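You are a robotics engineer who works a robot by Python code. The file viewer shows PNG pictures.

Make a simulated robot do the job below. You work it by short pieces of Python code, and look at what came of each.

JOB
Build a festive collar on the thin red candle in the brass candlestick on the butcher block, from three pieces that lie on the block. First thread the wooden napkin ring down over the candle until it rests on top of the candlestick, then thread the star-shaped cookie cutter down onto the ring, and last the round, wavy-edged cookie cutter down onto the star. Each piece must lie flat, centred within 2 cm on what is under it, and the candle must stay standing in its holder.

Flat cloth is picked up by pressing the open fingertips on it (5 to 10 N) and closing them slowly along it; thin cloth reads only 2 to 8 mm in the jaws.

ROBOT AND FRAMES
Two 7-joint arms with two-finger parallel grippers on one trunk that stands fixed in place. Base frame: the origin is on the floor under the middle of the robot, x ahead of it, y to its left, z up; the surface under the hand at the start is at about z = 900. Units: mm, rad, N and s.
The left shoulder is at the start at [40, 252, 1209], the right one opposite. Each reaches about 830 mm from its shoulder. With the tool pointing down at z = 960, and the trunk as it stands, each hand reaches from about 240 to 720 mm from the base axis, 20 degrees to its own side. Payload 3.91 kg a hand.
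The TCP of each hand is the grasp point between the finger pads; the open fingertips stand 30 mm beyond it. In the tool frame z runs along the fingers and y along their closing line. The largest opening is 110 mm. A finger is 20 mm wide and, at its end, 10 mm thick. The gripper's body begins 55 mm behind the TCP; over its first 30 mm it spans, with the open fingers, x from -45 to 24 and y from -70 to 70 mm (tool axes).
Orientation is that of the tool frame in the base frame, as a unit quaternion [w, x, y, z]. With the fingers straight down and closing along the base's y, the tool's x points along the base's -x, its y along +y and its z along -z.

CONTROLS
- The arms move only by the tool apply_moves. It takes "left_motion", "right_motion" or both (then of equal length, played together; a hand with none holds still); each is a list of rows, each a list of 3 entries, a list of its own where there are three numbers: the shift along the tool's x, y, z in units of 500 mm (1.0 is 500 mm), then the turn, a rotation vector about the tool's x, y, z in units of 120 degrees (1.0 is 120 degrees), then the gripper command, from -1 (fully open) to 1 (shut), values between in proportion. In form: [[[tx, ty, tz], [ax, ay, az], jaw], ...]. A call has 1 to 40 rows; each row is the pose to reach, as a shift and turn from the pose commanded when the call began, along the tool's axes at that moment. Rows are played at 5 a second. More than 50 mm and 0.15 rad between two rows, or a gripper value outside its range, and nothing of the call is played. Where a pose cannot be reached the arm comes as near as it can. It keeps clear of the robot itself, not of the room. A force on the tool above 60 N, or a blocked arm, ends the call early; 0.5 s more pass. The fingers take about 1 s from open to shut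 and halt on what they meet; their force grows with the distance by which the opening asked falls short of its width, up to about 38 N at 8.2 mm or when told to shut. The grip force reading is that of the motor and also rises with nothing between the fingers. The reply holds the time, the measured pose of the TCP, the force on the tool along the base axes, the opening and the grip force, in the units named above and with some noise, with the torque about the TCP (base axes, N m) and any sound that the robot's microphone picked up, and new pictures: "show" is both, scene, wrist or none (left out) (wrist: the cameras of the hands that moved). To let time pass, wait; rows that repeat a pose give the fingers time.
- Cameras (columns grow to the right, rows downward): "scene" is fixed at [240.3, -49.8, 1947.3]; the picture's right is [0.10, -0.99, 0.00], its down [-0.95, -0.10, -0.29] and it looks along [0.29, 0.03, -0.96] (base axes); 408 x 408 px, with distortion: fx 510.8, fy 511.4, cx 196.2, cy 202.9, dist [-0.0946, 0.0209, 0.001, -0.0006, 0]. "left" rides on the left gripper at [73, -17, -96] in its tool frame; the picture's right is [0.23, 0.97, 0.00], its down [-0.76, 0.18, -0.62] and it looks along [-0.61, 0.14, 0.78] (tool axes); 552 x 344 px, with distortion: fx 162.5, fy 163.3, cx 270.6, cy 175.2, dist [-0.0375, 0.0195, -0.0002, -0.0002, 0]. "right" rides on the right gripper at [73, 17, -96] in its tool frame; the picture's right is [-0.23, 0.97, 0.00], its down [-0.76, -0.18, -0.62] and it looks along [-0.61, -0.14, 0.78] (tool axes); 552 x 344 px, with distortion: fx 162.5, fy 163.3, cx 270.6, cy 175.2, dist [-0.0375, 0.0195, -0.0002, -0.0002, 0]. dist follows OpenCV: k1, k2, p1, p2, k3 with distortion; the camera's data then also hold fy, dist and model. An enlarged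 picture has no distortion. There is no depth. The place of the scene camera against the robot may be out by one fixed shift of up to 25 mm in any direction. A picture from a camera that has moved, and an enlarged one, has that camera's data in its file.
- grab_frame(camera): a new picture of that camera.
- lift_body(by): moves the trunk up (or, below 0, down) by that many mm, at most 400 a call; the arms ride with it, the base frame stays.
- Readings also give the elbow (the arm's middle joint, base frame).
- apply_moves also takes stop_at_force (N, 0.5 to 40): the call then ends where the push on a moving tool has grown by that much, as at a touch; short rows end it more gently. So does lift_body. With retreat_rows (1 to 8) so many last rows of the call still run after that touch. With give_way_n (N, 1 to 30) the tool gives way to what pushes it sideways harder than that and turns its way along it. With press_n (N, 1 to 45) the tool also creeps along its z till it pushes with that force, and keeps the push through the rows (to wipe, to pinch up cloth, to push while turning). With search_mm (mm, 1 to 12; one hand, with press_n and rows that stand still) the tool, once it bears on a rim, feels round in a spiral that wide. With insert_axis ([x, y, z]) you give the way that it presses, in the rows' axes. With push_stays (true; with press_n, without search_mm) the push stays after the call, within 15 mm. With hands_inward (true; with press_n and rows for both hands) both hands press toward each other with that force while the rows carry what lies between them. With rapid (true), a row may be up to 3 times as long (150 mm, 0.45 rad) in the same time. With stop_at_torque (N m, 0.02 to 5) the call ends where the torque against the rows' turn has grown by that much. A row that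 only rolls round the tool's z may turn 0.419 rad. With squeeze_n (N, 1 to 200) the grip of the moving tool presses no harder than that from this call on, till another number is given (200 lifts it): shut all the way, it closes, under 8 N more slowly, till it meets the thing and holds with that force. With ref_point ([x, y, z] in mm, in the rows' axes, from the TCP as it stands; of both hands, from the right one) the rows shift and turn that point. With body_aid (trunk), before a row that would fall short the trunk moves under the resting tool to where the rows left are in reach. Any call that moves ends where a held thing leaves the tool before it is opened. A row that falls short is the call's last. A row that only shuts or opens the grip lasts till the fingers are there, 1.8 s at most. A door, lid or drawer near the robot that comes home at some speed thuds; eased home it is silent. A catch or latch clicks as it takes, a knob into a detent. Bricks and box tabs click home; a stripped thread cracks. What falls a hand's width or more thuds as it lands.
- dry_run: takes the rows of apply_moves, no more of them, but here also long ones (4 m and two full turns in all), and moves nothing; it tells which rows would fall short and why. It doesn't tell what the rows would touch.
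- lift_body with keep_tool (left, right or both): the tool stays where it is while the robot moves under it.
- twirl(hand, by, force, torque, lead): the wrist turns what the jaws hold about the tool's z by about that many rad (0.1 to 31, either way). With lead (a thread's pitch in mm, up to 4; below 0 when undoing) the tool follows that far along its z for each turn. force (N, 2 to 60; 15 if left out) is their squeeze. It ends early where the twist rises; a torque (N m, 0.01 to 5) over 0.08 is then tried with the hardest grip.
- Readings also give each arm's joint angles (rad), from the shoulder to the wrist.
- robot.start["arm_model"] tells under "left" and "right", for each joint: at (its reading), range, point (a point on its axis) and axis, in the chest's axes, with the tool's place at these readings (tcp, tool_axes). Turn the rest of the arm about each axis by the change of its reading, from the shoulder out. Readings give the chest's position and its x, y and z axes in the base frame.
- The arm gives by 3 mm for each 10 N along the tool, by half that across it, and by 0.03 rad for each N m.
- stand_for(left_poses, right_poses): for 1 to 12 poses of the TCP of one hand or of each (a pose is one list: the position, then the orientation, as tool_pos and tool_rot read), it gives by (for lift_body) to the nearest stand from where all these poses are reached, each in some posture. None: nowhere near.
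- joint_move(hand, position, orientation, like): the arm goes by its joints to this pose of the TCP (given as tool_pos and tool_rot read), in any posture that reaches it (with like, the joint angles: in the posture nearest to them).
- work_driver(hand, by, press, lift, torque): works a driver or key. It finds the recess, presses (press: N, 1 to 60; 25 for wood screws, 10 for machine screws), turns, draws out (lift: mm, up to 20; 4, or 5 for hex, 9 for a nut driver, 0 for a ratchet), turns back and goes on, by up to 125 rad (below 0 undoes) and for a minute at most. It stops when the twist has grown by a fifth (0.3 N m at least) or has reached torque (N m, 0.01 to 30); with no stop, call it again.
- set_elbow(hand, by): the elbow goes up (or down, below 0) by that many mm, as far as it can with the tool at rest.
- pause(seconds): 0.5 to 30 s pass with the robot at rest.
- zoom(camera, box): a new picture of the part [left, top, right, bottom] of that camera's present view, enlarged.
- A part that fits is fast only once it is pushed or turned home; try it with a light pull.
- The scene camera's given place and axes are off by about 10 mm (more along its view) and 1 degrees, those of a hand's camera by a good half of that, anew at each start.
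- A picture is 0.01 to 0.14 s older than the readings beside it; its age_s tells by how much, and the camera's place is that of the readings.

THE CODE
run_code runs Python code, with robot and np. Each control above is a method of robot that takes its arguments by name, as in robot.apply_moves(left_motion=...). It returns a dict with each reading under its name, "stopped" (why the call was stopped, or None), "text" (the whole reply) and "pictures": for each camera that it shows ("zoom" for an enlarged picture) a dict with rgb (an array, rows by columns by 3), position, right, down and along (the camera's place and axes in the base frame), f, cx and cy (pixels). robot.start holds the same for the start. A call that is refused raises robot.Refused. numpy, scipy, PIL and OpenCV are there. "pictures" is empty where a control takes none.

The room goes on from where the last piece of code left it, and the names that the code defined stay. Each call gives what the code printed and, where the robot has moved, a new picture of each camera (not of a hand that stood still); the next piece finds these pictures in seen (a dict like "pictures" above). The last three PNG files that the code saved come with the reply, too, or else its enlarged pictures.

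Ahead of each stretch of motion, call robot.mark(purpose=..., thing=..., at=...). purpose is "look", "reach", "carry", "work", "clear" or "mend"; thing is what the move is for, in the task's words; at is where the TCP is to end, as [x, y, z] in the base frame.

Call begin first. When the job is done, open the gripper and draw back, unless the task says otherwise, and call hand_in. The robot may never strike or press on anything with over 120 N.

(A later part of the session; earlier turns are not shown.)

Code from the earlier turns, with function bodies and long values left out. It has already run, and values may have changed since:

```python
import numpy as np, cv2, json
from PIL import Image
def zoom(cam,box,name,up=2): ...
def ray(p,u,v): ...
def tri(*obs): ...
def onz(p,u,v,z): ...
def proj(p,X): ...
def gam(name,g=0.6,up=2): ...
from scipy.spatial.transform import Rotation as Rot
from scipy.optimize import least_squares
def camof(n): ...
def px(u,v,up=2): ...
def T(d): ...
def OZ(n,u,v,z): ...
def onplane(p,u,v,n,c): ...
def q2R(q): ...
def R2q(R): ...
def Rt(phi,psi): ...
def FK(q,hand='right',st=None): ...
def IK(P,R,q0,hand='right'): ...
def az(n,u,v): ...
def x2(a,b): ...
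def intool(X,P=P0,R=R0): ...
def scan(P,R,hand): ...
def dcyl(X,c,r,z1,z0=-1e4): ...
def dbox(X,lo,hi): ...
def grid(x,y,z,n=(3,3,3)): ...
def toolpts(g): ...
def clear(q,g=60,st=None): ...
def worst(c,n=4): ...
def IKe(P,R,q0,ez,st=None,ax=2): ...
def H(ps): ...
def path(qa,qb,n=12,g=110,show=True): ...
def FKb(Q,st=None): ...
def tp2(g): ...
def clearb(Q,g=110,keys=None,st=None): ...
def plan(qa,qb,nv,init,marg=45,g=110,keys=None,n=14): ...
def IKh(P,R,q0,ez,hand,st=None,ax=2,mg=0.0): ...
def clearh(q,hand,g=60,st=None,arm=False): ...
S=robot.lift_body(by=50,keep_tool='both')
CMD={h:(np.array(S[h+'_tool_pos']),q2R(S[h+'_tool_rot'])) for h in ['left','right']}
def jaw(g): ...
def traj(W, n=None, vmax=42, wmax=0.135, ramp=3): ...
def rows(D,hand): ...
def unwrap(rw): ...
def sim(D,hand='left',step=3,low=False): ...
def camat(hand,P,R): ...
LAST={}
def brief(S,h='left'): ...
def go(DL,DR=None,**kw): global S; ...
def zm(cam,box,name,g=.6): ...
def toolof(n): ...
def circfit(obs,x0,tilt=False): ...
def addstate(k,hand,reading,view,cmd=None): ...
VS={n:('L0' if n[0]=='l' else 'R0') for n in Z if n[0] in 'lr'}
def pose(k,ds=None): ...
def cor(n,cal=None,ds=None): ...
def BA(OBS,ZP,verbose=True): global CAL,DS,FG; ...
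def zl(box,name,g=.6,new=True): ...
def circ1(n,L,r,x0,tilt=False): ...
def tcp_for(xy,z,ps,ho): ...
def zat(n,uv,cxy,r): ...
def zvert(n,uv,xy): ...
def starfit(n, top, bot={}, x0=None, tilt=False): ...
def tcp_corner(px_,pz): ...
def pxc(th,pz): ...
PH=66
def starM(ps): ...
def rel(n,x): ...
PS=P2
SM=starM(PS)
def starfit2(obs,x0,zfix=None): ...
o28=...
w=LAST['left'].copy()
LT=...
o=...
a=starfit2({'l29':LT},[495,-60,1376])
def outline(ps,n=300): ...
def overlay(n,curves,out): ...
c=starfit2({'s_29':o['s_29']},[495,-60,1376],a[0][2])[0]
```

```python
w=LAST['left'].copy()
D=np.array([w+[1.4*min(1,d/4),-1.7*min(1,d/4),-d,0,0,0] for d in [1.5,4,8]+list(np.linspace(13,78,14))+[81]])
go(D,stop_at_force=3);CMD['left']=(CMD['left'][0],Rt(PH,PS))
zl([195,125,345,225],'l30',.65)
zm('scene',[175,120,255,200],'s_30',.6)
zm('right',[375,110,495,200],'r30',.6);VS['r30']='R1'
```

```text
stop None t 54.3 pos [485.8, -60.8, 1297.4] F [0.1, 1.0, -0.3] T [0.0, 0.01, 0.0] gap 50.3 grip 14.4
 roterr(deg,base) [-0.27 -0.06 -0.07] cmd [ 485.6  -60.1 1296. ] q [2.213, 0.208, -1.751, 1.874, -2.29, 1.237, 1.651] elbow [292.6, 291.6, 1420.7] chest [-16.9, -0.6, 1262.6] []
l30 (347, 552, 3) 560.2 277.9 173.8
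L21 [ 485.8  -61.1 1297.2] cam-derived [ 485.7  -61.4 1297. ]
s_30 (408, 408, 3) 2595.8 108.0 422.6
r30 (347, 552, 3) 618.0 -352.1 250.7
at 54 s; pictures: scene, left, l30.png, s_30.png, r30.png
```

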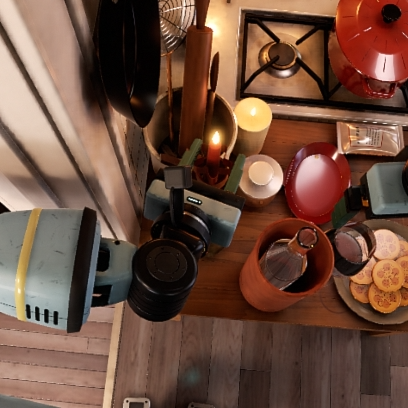

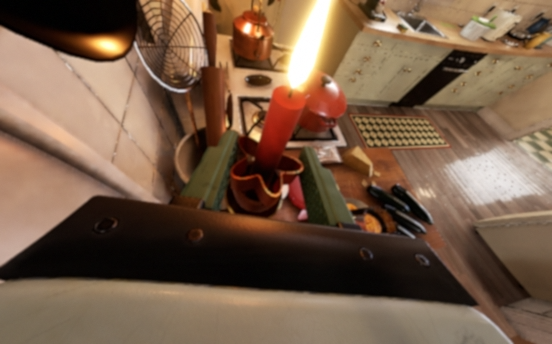

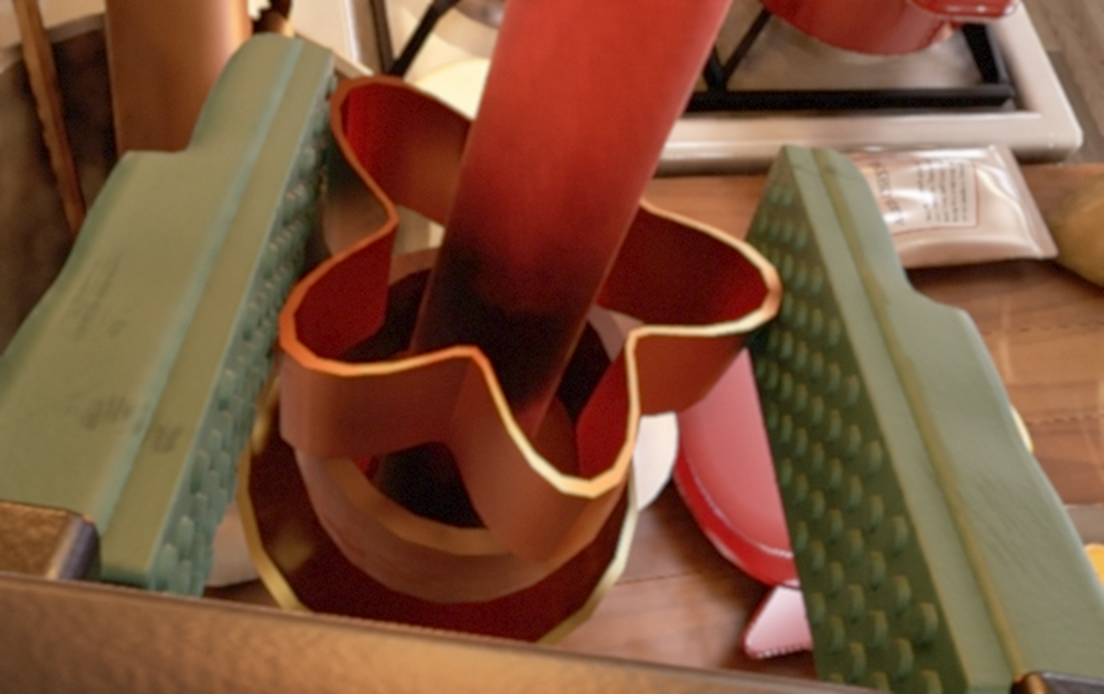

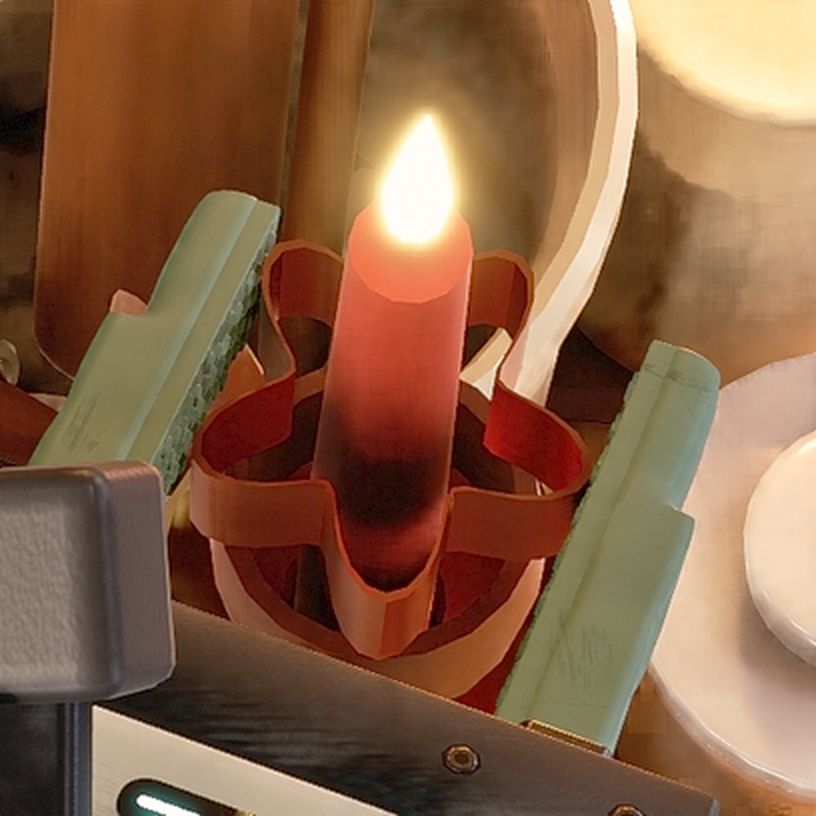

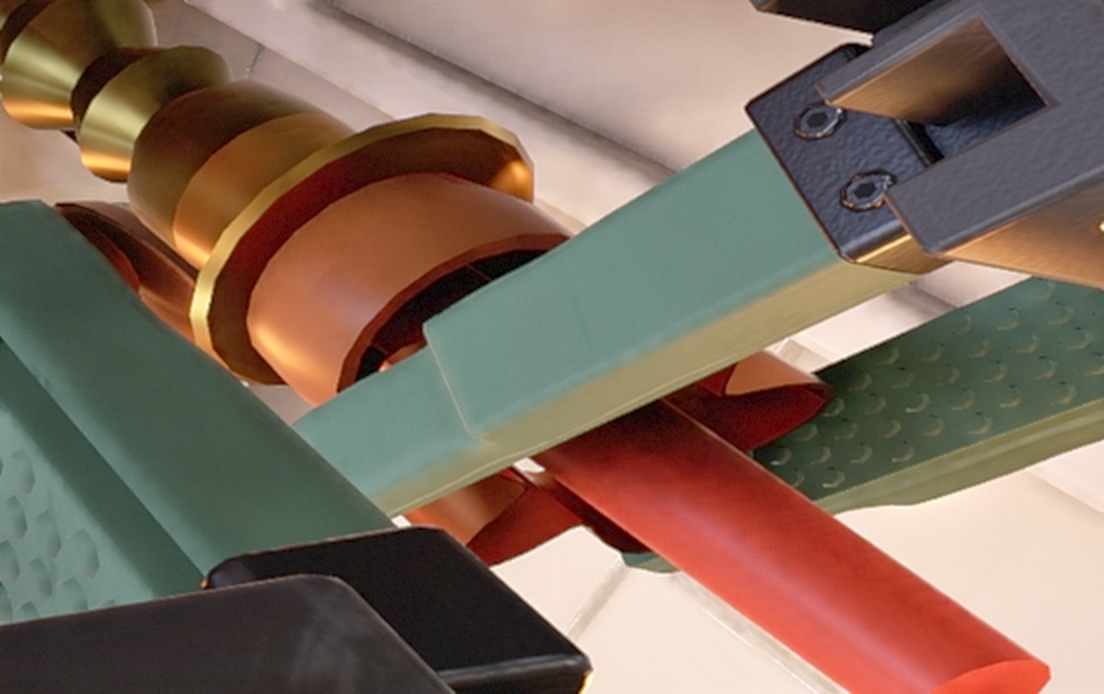

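```python
o={'s_30':({0:(294,372),2:(496,380),3:(452,489),4:(329,482),8:(586,466),7:(520,256),6:(278,247),5:(194,458),9:(388,595)},{2:(484,444),0:(290,436)})}
c=starfit2(o,[495,-60,1295],1294.8);print(c)
dx,dy=np.array([494.3,-59.7])-c[0][:2];print(dx,dy);assert np.hypot(dx,dy)<2
w=LAST['left'].copy()
D=np.array([w+[.6*dx*min(1,d/5),.6*dy*min(1,d/5),-d,0,0,0] for d in [2,5,7.5,9.5,11,12,13,14,15,16]])
go(D,stop_at_force=2.5);CMD['left']=(CMD['left'][0],Rt(PH,PS))
zl([195,125,345,225],'l31',.65)
zm('scene',[175,120,255,200],'s_31',.6)
```

```text
(array([ 495.2,  -60. , 1294.8]), array([ 1. , -0.9,  0.5]), np.float64(2.1))
-0.8999999999999773 0.29999999999999716
stop stopped in row 8 (left hand): the force on the tool changed by as much as was asked; the commanded pose now lies on the row's line, as far along as the tool got t 56.4 pos [487.0, -60.8, 1284.4] F [0.7, 0.9, 0.4] T [0.0, -0.02, -0.02] gap 50.3 grip 14.4
 roterr(deg,base) [0. 0. 0.] cmd [ 487.   -60.8 1284.4] q [2.204, 0.204, -1.775, 1.892, -2.323, 1.239, 1.688] elbow [296.0, 291.4, 1418.4] chest [-17.5, 0.0, 1262.0] []
l31 (347, 552, 3) 560.2 277.9 173.8
L22 [ 485.3  -60.7 1284.4] cam-derived [ 483.7  -60.7 1284.4]
s_31 (408, 408, 3) 2595.8 108.0 422.6
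at 56 s; pictures: scene, left, l31.png, s_31.png
```

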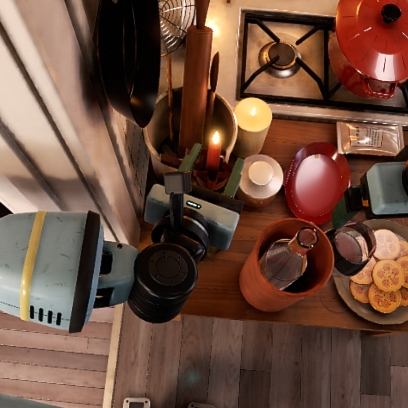

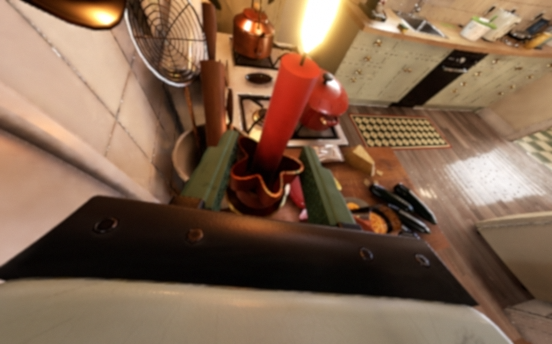

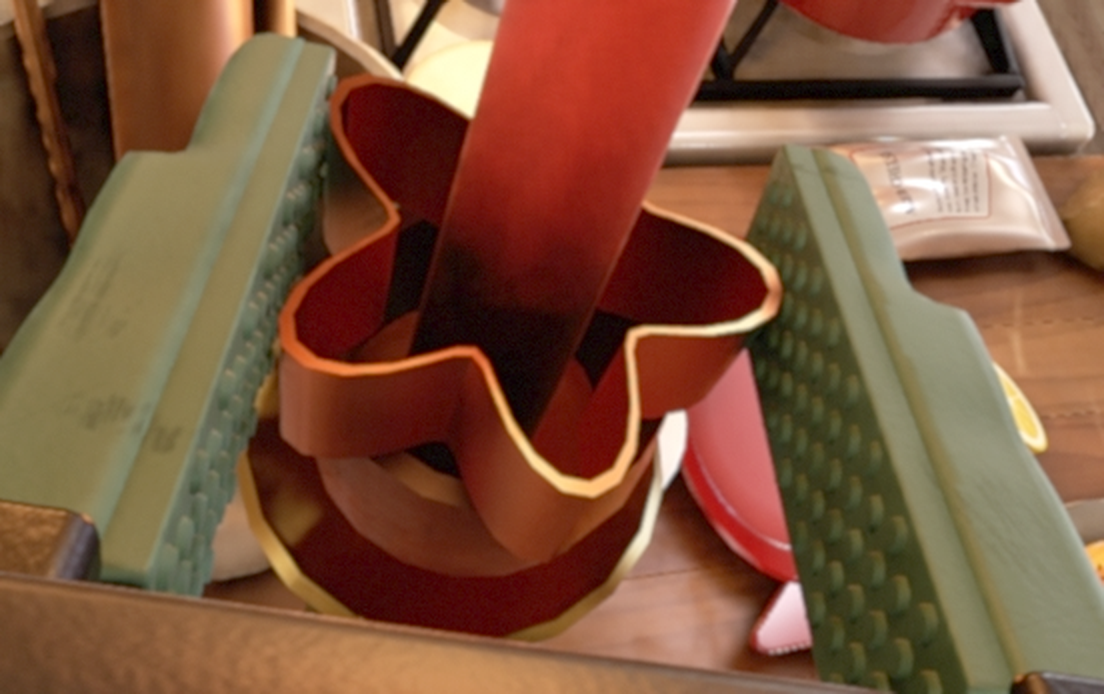

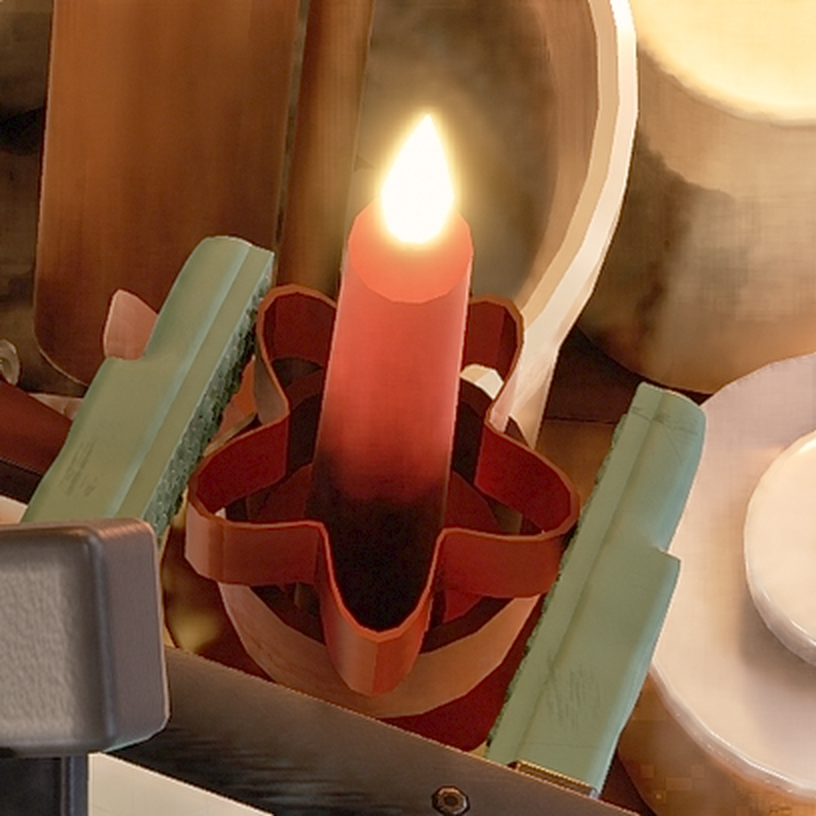

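```python
CMD['left']=(np.array([485.1,-59.9,1283.2]),Rt(PH,PS));LAST['left'][:3]=CMD['left'][0]
robot.mark(purpose='clear',thing='star-shaped cookie cutter',at=[420.,-41.,1280.])
w=LAST['left'].copy();w[5]=66
go(np.array([w,w]))
zm('scene',[175,120,255,200],'s_32',.6)
zm('scene',[120,265,170,315],'s_w',.5)
zl([195,125,345,225],'l32',.65)
```

```text
stop None t 57.1 pos [486.9, -60.8, 1284.7] F [0.3, 0.9, 0.0] T [-0.01, -0.03, 0.0] gap 65.6 grip 0.1
 roterr(deg,base) [-0.09  0.24  0.16] cmd [ 485.1  -59.9 1283.2] q [2.206, 0.202, -1.772, 1.887, -2.307, 1.237, 1.677] elbow [297.1, 289.7, 1415.4] chest [-17.5, 0.0, 1262.0] []
s_32 (408, 408, 3) 2595.8 108.0 422.6
s_w (408, 408, 3) 4129.2 619.9 -502.5
l32 (347, 552, 3) 560.2 277.9 173.8
L23 [ 485.8  -60.3 1284.5] cam-derived [ 484.6  -59.9 1284.2]
at 57 s; pictures: scene, left, s_32.png, s_w.png, l32.png
```

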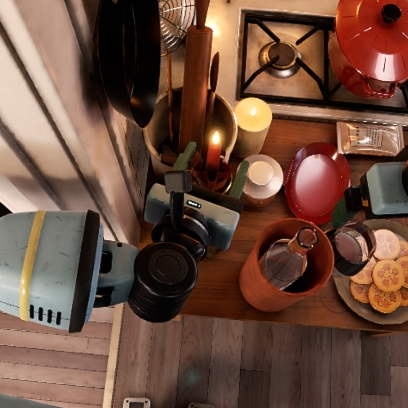

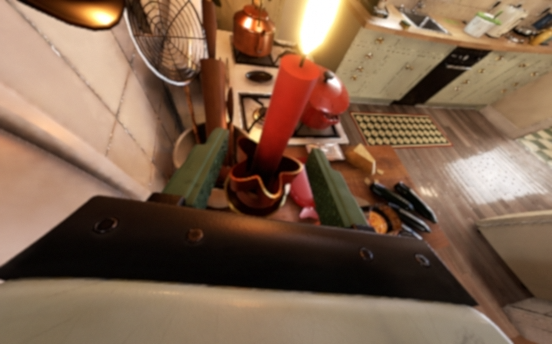

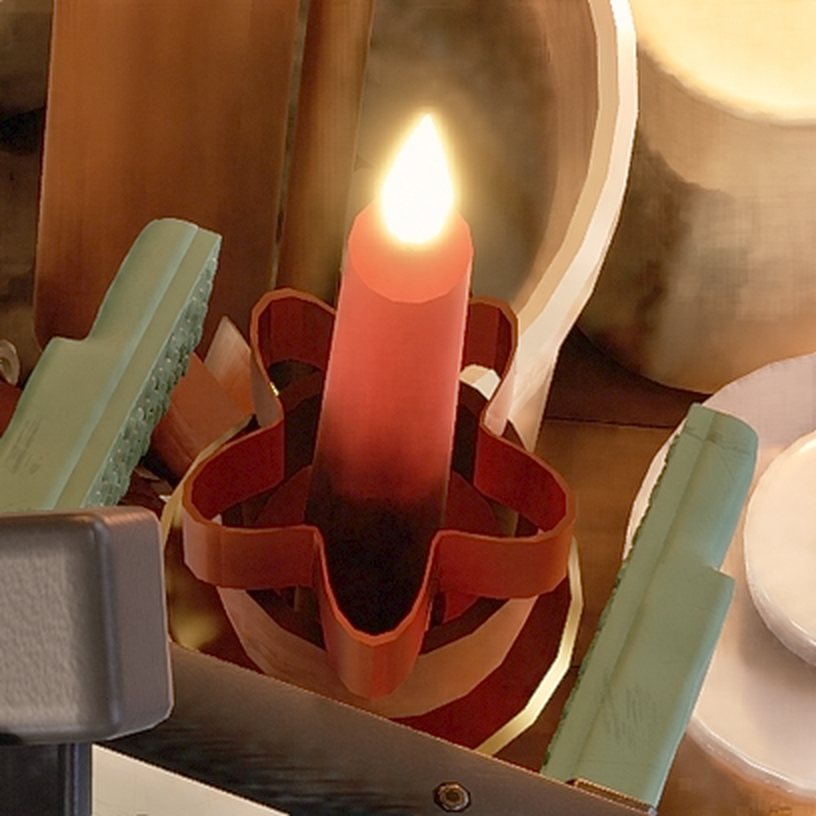

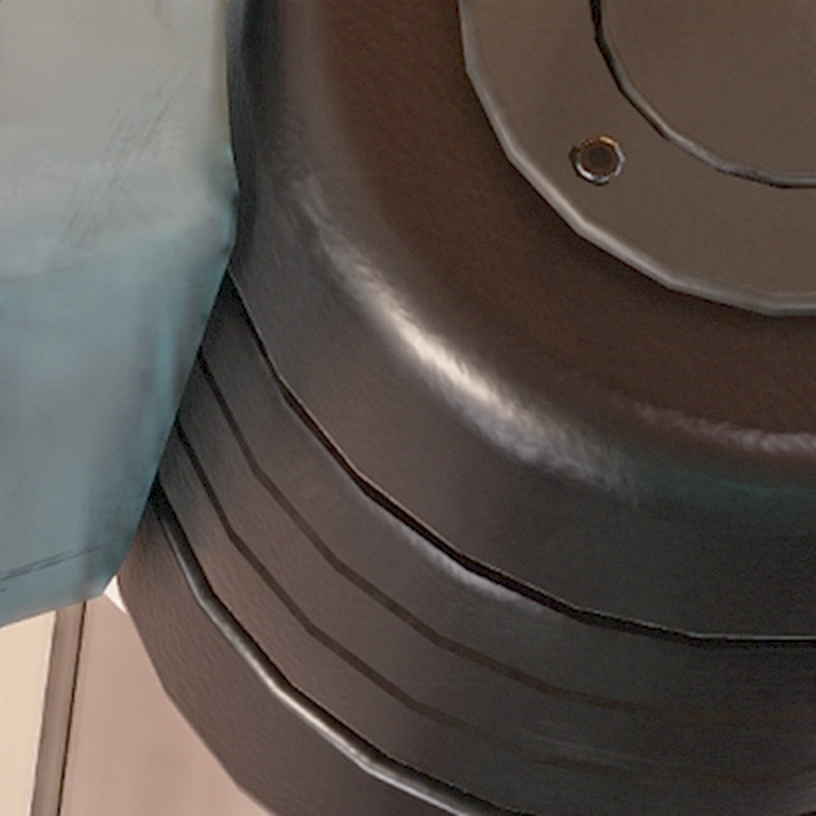

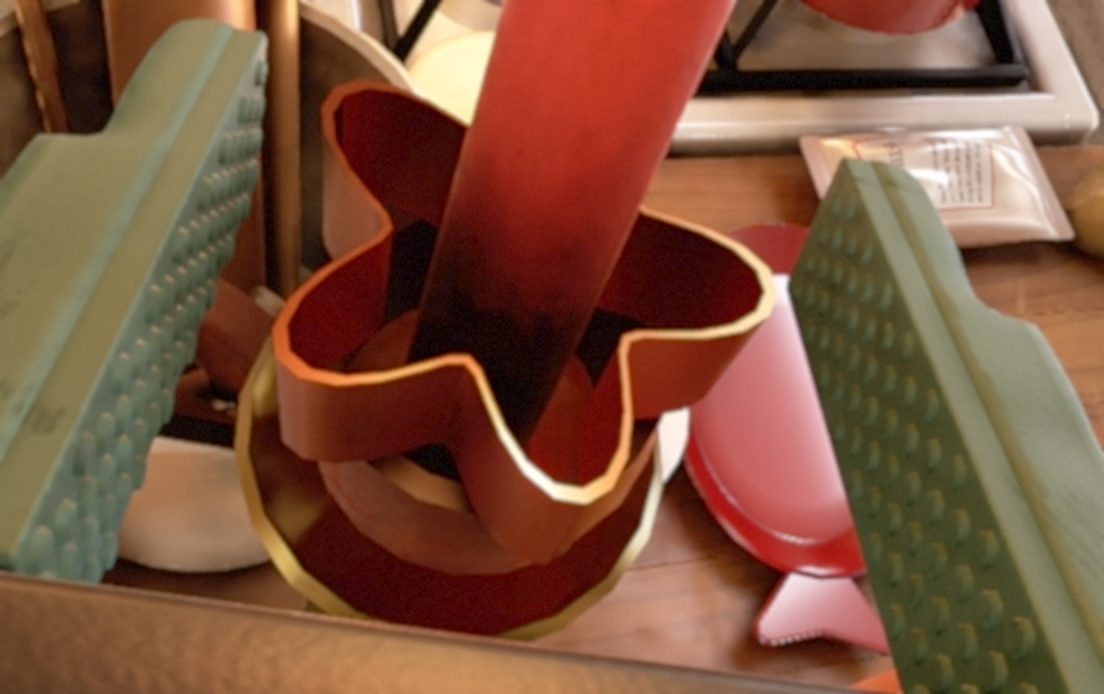

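```python
WT=[(150,434),(207,433),(258,462),(291,514),(292,575),(266,631),(207,662),(145,662),(94,633),(65,578),(64,519),(94,466)]
Q=np.array([OZ('s_p',*uv,920.6) for uv in WT]);WC=Q.mean(0);an=np.degrees(np.arctan2(*(Q-WC)[:,1::-1].T))%30;print(WC,np.linalg.norm(Q-WC,axis=1).round(1),an.round(1),an.mean())
print('troughs',[np.linalg.norm(OZ('s_p',*uv,920.6)-WC).round(1) for uv in [(180,441),(284,545),(177,655),(73,548)]])
PW=an.mean()-15;w=LAST['left'].copy()
for ph in (54,60):
    f=np.radians(ph);GW=tcp_for(WC[:2]+[.8,0],899+3.5+30*np.cos(f)+10*np.sin(f),PW,[15,0]);pre=GW-8*H(PW)+[0,0,42]
    DL=traj([w,[*(w[:3]-45*H(PS)+[0,0,2]),PH,PS,66],[395,-25,1250,PH-2,PS+2,66],[355,25,1100,ph,PW-6,66],[*pre,ph,PW,66]],vmax=36,ramp=3)
    print(ph,GW,robot.dry_run(left_motion=rows(np.vstack([DL,[*GW,ph,PW,66]]),'left'))['text']);sim(np.vstack([DL,[*GW,ph,PW,66]]),step=2)
```

```text
[362.7    45.333 920.6  ] [25.3 25.3 24.9 25.3 25.5 26.5 25.5 25.3 25.3 25.  25.4 25.6] [20.7 22.4 22.6 21.6 21.7 22.6 21.  20.8 21.8 20.6 21.6 22.1] 21.622627038326808
troughs [np.float64(22.9), np.float64(22.9), np.float64(23.1), np.float64(22.6)]
54 [348.6    43.603 928.224] every row is in reach
0 [ 474.  -57. 1284.   66.  -16.   66.] [ 2.22  0.21 -1.77  1.93 -2.31  1.26  1.7 ] 0.0 [ 292.  293. 1420.] [('stick', 3), ('pan', 37), ('chest', 45)]
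2 [ 422.  -40. 1279.   66.  -16.   66.] [ 2.25  0.25 -1.74  2.12 -2.28  1.38  1.8 ] 0.0 [ 284.  305. 1431.] [('stick', 26), ('chest', 50), ('pan', 54)]
4 [ 385.  -15. 1229.   62.  -12.   66.] [ 2.22  0.24 -1.78  2.28 -2.29  1.51  1.96] 0.0 [ 291.  303. 1419.] [('chest', 38), ('stick', 52), ('frame', 61)]
6 [ 367.    8. 1168.   57.   -6.   66.] [ 2.13  0.2  -1.85  2.33 -2.27  1.62  2.12] 0.0 [ 307.  290. 1392.] [('chest', 32), ('frame', 51), ('stick', 70)]
8 [ 356.   24. 1103.   54.    0.   66.] [ 2.01  0.14 -1.96  2.34 -2.33  1.7   2.28] 0.0 [ 323.  272. 1352.] [('chest', 32), ('frame', 47), ('stick', 82)]
10 [ 347.   35. 1037.   54.    4.   66.] [ 1.87  0.08 -2.11  2.3  -2.46  1.76  2.41] 0.0 [ 334.  253. 1303.] [('chest', 32), ('frame', 33), ('wavy', 90)]
12 [341.  42. 981.  54.   6.  66.] [ 1.75  0.03 -2.22  2.23 -2.56  1.78  2.5 ] 0.0 [ 336.  239. 1259.] [('frame', 30), ('chest', 34), ('wavy', 34)]
14 [349.  44. 928.  54.   7.  66.] [ 1.65  0.01 -2.32  2.1  -2.65  1.73  2.53] 0.0 [ 334.  232. 1224.] [('table', 3), ('wavy', 6), ('chest', 32)]
60 [348.6    43.603 926.16 ] every row is in reach
0 [ 474.  -57. 1284.   66.  -16.   66.] [ 2.22  0.21 -1.77  1.93 -2.31  1.26  1.7 ] 0.0 [ 292.  293. 1420.] [('stick', 3), ('pan', 37), ('chest', 45)]
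2 [ 422.  -39. 1278.   66.  -16.   66.] [ 2.25  0.25 -1.74  2.12 -2.28  1.38  1.8 ] 0.0 [ 284.  305. 1431.] [('stick', 26), ('chest', 50), ('pan', 55)]
4 [ 385.  -15. 1228.   63.  -12.   66.] [ 2.21  0.24 -1.79  2.28 -2.3   1.52  1.97] 0.0 [ 292.  302. 1419.] [('chest', 37), ('stick', 52), ('frame', 61)]
6 [ 367.    8. 1167.   61.   -5.   66.] [ 2.12  0.18 -1.88  2.35 -2.35  1.67  2.16] 0.0 [ 309.  282. 1390.] [('chest', 26), ('frame', 51), ('stick', 69)]
8 [ 355.   25. 1102.   60.    0.   66.] [ 1.99  0.1  -2.01  2.35 -2.43  1.79  2.33] 0.0 [ 325.  258. 1345.] [('chest', 23), ('frame', 42), ('stick', 81)]
10 [ 346.   36. 1036.   60.    4.   66.] [ 1.84  0.03 -2.16  2.3  -2.54  1.86  2.46] 0.0 [ 334.  237. 1294.] [('chest', 23), ('frame', 32), ('wavy', 90)]
12 [341.  42. 979.  60.   6.  66.] [ 1.72 -0.02 -2.27  2.21 -2.63  1.87  2.54] 0.0 [ 335.  224. 1249.] [('chest', 26), ('frame', 31), ('wavy', 34)]
14 [349.  44. 926.  60.   7.  66.] [ 1.62 -0.04 -2.37  2.08 -2.71  1.82  2.58] 0.0 [ 331.  217. 1214.] [('table', 3), ('wavy', 6), ('chest', 25)]
at 57 s; pictures: scene
```

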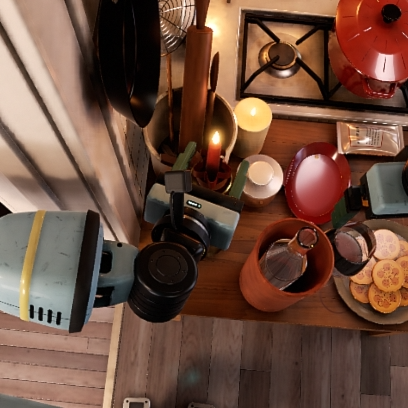

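```python
go(DL[:3])
robot.mark(purpose='reach',thing='round, wavy-edged cookie cutter',at=[float(v) for v in GW])
go(DL[3:]);PH=60
zl([195,110,345,210],'l33')
zm('right',[375,110,495,200],'r33',.6);VS['r33']='R1'
zm('scene',[175,120,255,200],'s_33',.5)
```

```text
stop None t 58.3 pos [422.4, -38.4, 1279.2] F [-0.4, -0.5, -0.3] T [0.01, 0.01, 0.0] gap 65.6 grip 0.0
 roterr(deg,base) [0.03 0.1  0.35] cmd [ 421.8  -39.5 1278.4] q [2.253, 0.25, -1.742, 2.122, -2.281, 1.379, 1.799] elbow [284.1, 305.6, 1432.4] chest [-17.3, 0.0, 1262.1] []
stop None t 61.0 pos [342.6, 44.4, 970.2] F [0.0, 0.4, 0.6] T [0.01, 0.02, -0.01] gap 65.6 grip 0.0
 roterr(deg,base) [ 0.14 -0.21 -0.2 ] cmd [340.7  42.7 968.2] q [1.74, -0.058, -2.321, 2.19, -2.606, 1.847, 2.604] elbow [332.6, 214.0, 1255.7] chest [-17.3, 0.0, 1261.8] []
l33 (347, 552, 3) 560.2 277.9 226.0
L24 [341.8  42.9 970.5] cam-derived [340.9  41.4 970.7]
r33 (347, 552, 3) 618.0 -352.1 250.7
s_33 (408, 408, 3) 2595.8 108.0 422.6
at 61 s; pictures: scene, left, l33.png, r33.png, s_33.png
```

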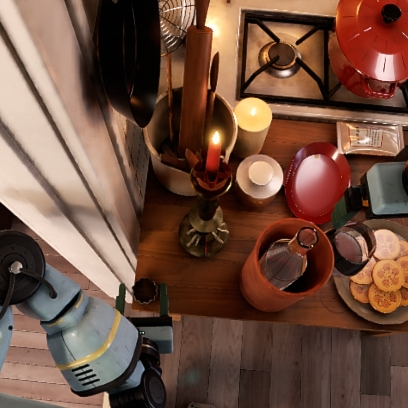

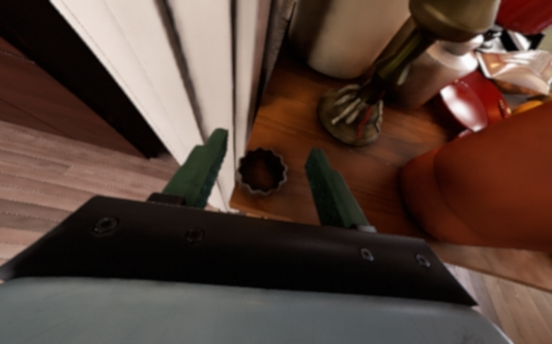

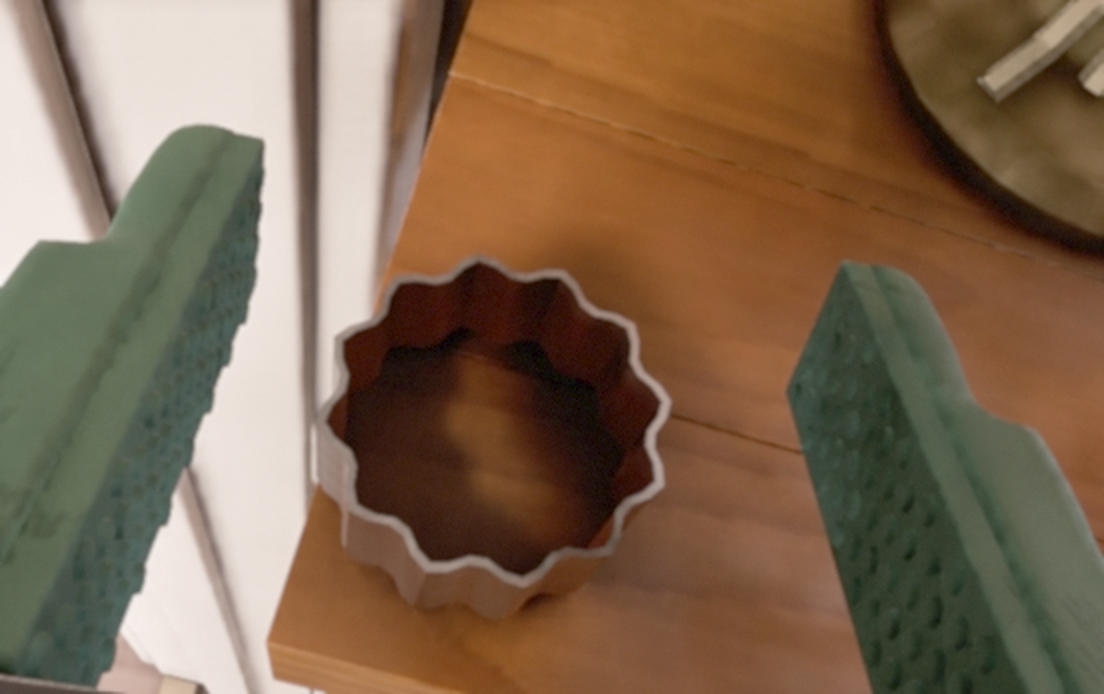

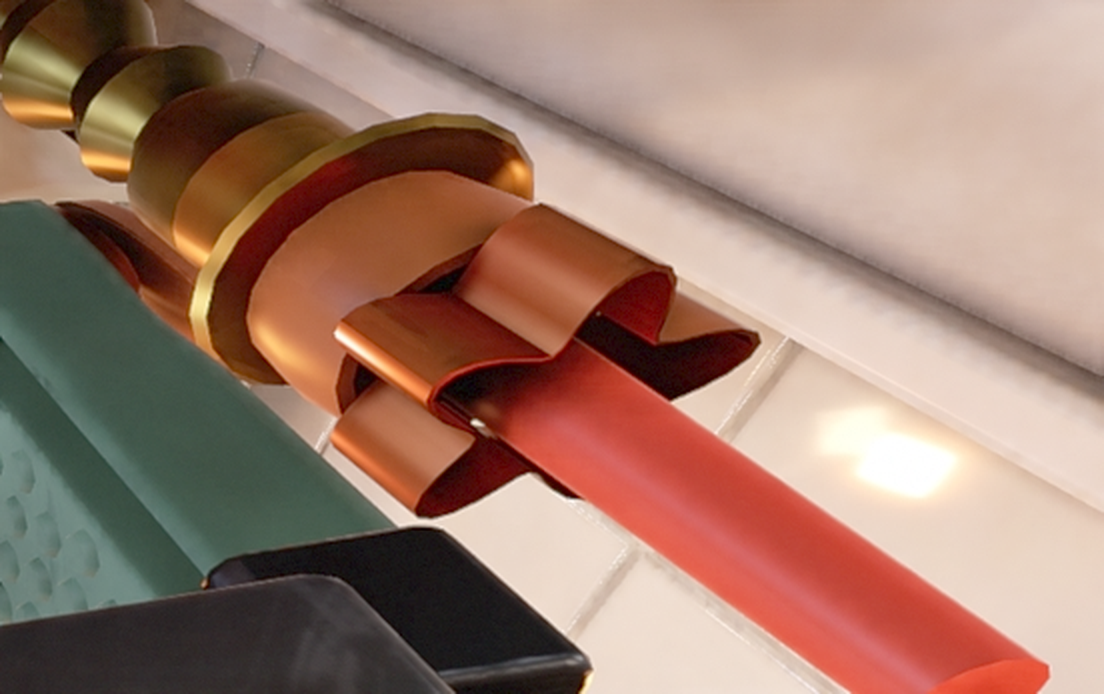

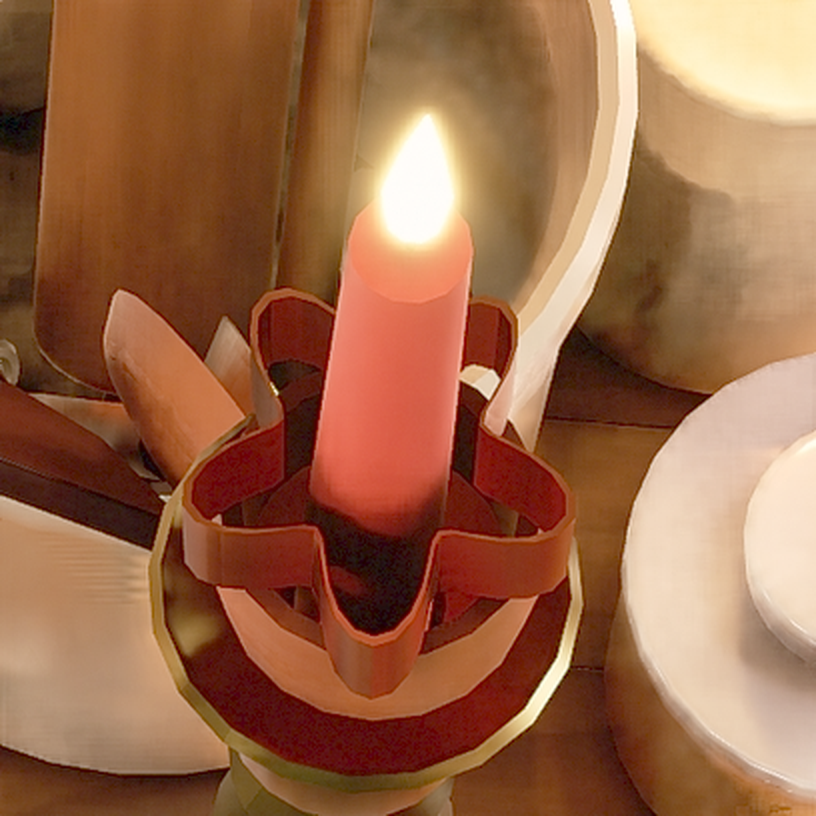

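```python
o={'s_33':({0:(283,420),2:(481,422),3:(439,532),4:(318,527),8:(571,504),7:(504,300),6:(266,294),5:(185,505),9:(378,637)},{}),'r33':({3:(552,358),4:(657,343),2:(476,436)},{})}
STF=starfit2(o,[494,-59,1282]);print('star',STF)
def wavM(ps): a=np.radians(ps+15-30*np.arange(12));return 25.3*np.c_[np.cos(a),np.sin(a),0*a]
def wavfit(obs,ps,x0,zfix=None,tilt=True):
    M0=wavM(ps)
    def f(x):
        r=[]
        for n,top in obs.items():
            r+=list((proj(cor(n),Rot.from_rotvec([x[4],x[5],x[3]]).apply(M0[list(top)])+x[:3])-np.array([px(*uv) for uv in top.values()])).ravel())
        if zfix: r.append((x[2]-zfix)*10)
        if not tilt: r+=list(x[4:]*1e4)
        return r
    s=least_squares(f,np.r_[x0,0,0,0]);return s.x[:3].round(1),np.degrees(s.x[3:]).round(1),np.abs(s.fun).max().round(1)
W33=dict(enumerate([(479,261),(563,275),(630,324),(667,401),(659,484),(610,551),(523,582),(427,567),(353,508),(324,420),(340,338),(395,283)]))
c=wavfit({'l33':W33},PW,WC,tilt=False);print('wavy',c,wavfit({'l33':W33},PW,WC,921,tilt=False))
P,_=pose(VS['l33']);c=wavfit({'l33':W33},PW,WC,921,tilt=False)
tgt=tcp_for(c[0][:2],927,PW,[13,0]);d=tgt-P;print(d);assert np.abs(d[:2]-[9,1]).max()<4
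w=LAST['left'].copy();PW2=PW+c[1][0]*.7
e=w+[*d,0,PW2-PW,0];m=w+[*(d*[.75,1,.5]),0,PW2-PW,0];PW=PW2
go(traj([w,m,e],vmax=14,ramp=2))
zl([195,110,345,210],'l34')
```

```text
star (array([ 493.8,  -59. , 1282.2]), array([ 1.4, -3. ,  0.5]), np.float64(3.2))
wavy (array([363.8,  45.5, 922.6]), array([-0.5, -0. ,  0. ]), np.float64(1.5)) (array([364.5,  45.5, 921.1]), array([-0.5, -0. , -0. ]), np.float64(2.0))
[  9.825   1.089 -43.469]
stop None t 62.2 pos [352.7, 43.6, 927.9] F [-0.6, 0.4, -0.2] T [0.03, 0.01, -0.02] gap 65.6 grip 0.0
 roterr(deg,base) [ 0.29 -0.1   0.12] cmd [350.5  43.8 924.7] q [1.656, -0.084, -2.405, 2.068, -2.674, 1.782, 2.621] elbow [330.8, 205.1, 1229.1] chest [-17.9, 0.1, 1262.4] []
l34 (347, 552, 3) 560.2 277.9 226.0
L25 [352.6  42.2 927.3] cam-derived [352.5  40.8 926.6]
at 62 s; pictures: scene, left, l34.png
```

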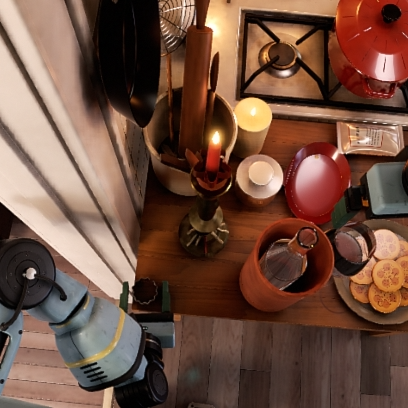

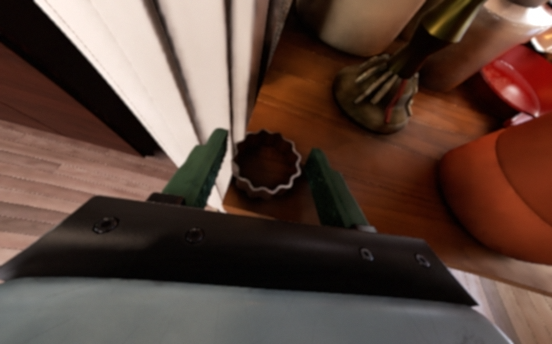

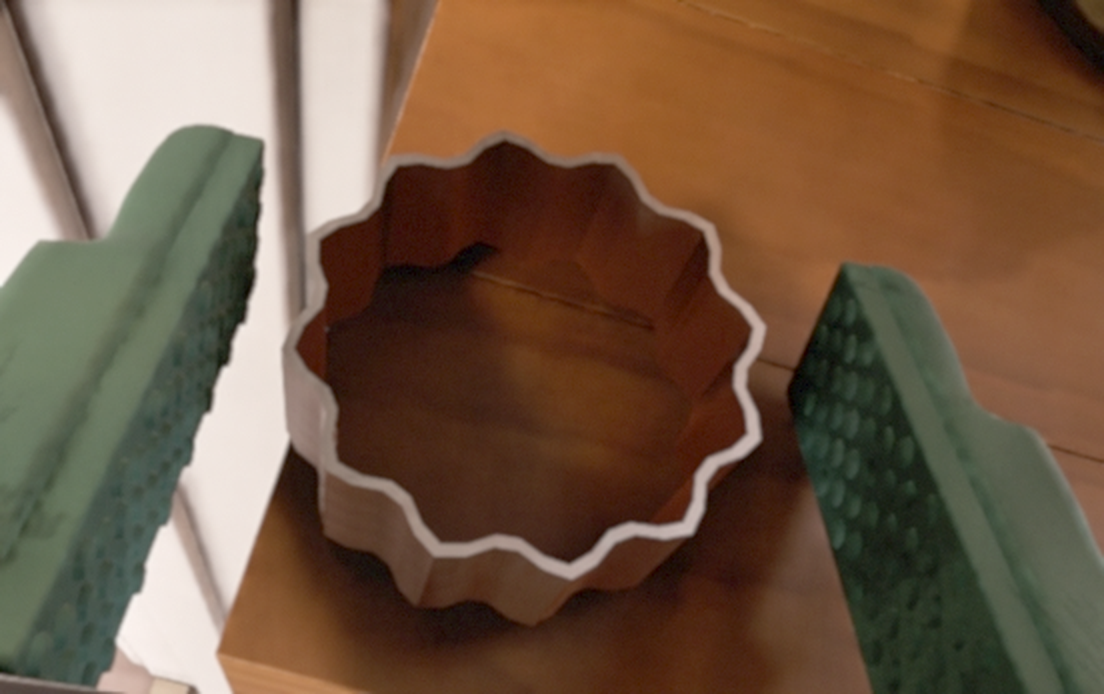

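```python
W34=dict(enumerate([(503,136),(616,159),(709,226),(758,327),(754,439),(690,530),(569,571),(437,551),(327,466),(289,346),(312,238),(390,162)]))
c=wavfit({'l34':W34},PW,WC,tilt=False);PS=PW;r=rel('l34',np.r_[c[0],0])[0];print(c,r)
assert abs(r[0]-13)<3 and abs(r[1])<2.5
w=LAST['left'].copy();w[:3]+=r[1]*.8*H(PW+90);w[5]=0
go(np.array([w,w,w,w,w,w]),squeeze_n=15)
zl([195,110,345,210],'l35')
if S['left_grasp_force']>10 and 47<S['left_finger_gap']<52.5:
    robot.mark(purpose='carry',thing='round, wavy-edged cookie cutter',at=[482.,-56.,1311.])
    go(np.array([w+[d*.3,-d*.5*(d>3),d,0,0,0] for d in (2,6,11,16,20)]))
    zl([195,110,345,210],'l36')
```

```text
(array([363.8,  45.4, 923.6]), array([-0.2, -0. ,  0. ]), np.float64(1.8)) [11.5  2.  -3.7]
stop None t 63.5 pos [350.7, 45.2, 927.7] F [0.0, 0.2, -0.7] T [-0.03, 0.0, 0.01] gap 52.7 grip 13.9
 roterr(deg,base) [ 0.19 -0.11  0.06] cmd [350.3  45.4 924.7] q [1.656, -0.079, -2.409, 2.077, -2.677, 1.784, 2.623] elbow [329.3, 205.8, 1225.9] chest [-17.7, 0.1, 1262.5] []
l35 (347, 552, 3) 560.2 277.9 226.0
L26 [350.5  44.7 927.5] cam-derived [350.3  44.2 927.4]
at 64 s; pictures: scene, left, l35.png
```

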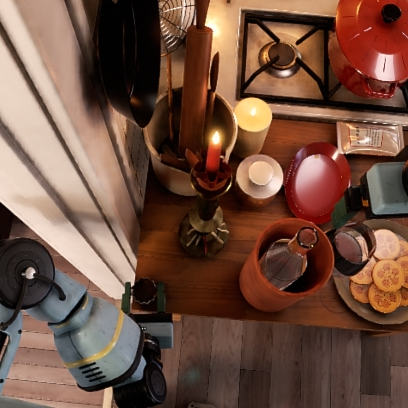

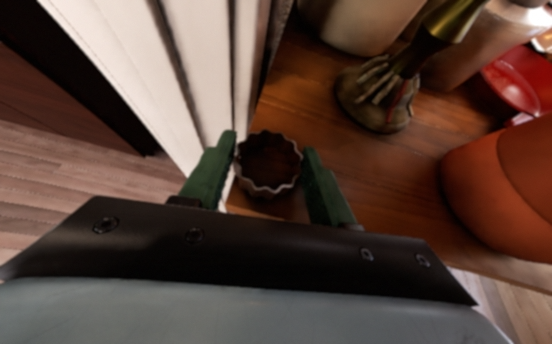

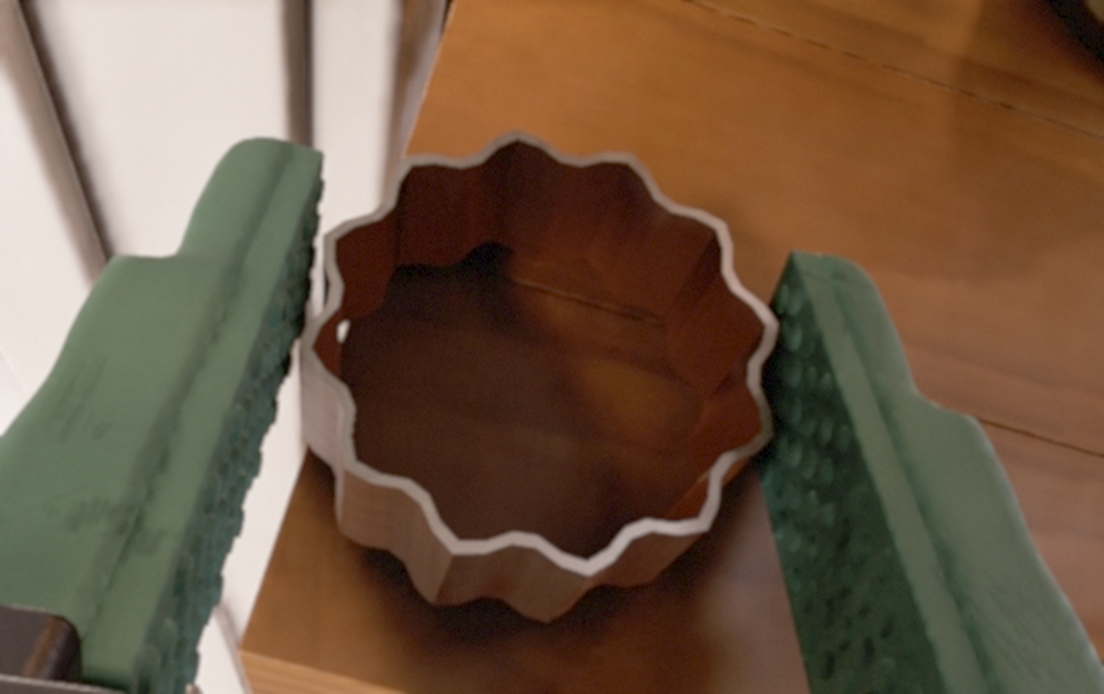

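```python
robot.mark(purpose='carry',thing='round, wavy-edged cookie cutter',at=[482.,-56.,1311.])
w=LAST['left'].copy()
go(np.array([w+[l*.6,-l,d,0,0,0] for d,l in ((2.5,0),(7,1),(12,5),(17,10),(21,14))]))
zl([195,110,345,210],'l36')
```

```text
stop None t 65.0 pos [359.8, 31.8, 947.9] F [-0.4, -0.7, -0.5] T [0.01, 0.0, 0.0] gap 52.7 grip 14.2
 roterr(deg,base) [ 0.19 -0.11  0.06] cmd [358.7  31.4 945.7] q [1.698, -0.08, -2.349, 2.075, -2.634, 1.777, 2.578] elbow [331.5, 204.3, 1241.8] chest [-17.7, 0.2, 1262.5] []
l36 (347, 552, 3) 560.2 277.9 226.0
L27 [359.3  30.9 947.5] cam-derived [358.7  30.  947.2]
at 65 s; pictures: scene, left, l36.png
```

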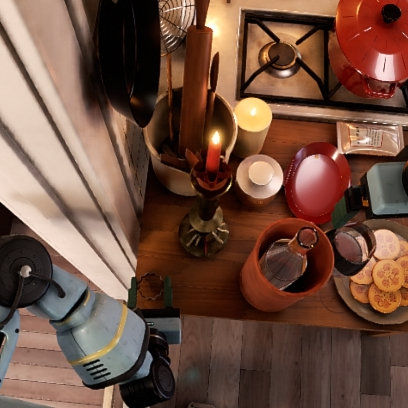

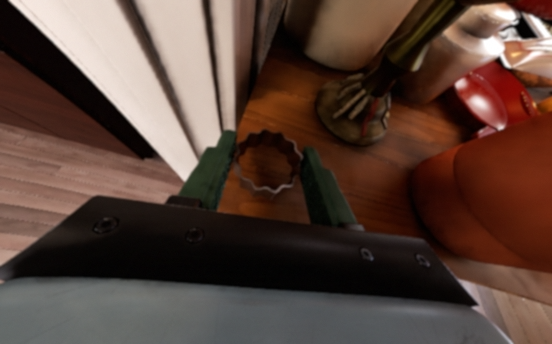

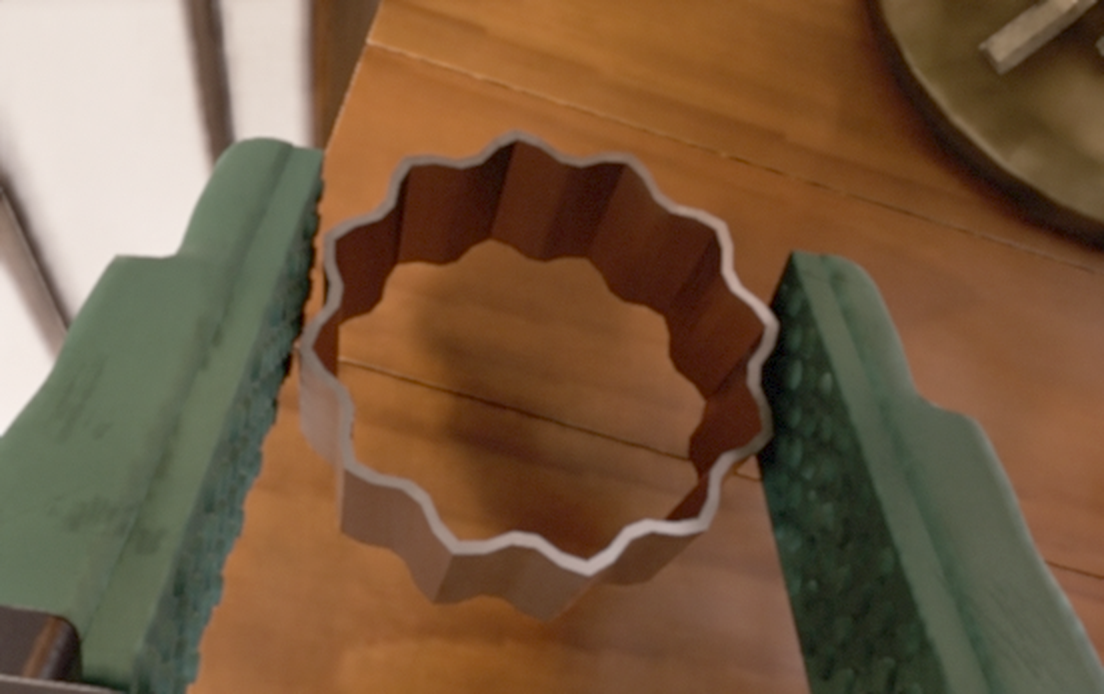

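```python
w=LAST['left'].copy();P2=-16
top=tcp_for([494.6,-59.9],1415,P2,[12,0])+[-.8,-1,0]
DL=traj([w,[372,8,1020,PH,PW-3,0],[388,-22,1200,PH,-7,0],[410,-35,1358,PH,P2,0],[448,-47,1412,PH,P2,0],[*top,PH,P2,0]],vmax=30,ramp=4);PS=P2
print(robot.dry_run(left_motion=rows(DL,'left'))['text'])
go(DL)
zl([195,110,345,210],'l37',.7)
zm('scene',[165,85,265,195],'s_37',.7)
```

```text
every row is in reach
stop None t 69.6 pos [482.8, -57.3, 1417.8] F [0.2, 0.4, 0.2] T [0.02, 0.01, 0.0] gap 52.7 grip 13.9
 roterr(deg,base) [-0.11  0.05 -0.12] cmd [ 482.3  -57.6 1415. ] q [2.389, 0.195, -1.602, 1.613, -1.871, 1.25, 1.286] elbow [257.8, 287.4, 1469.0] chest [-17.0, -1.1, 1262.2] []
l37 (347, 552, 3) 560.2 277.9 226.0
L28 [ 482.   -58.  1417.5] cam-derived [ 481.2  -58.6 1417.2]
s_37 (408, 408, 3) 1881.0 134.0 436.8
at 70 s; pictures: scene, left, l37.png, s_37.png
```

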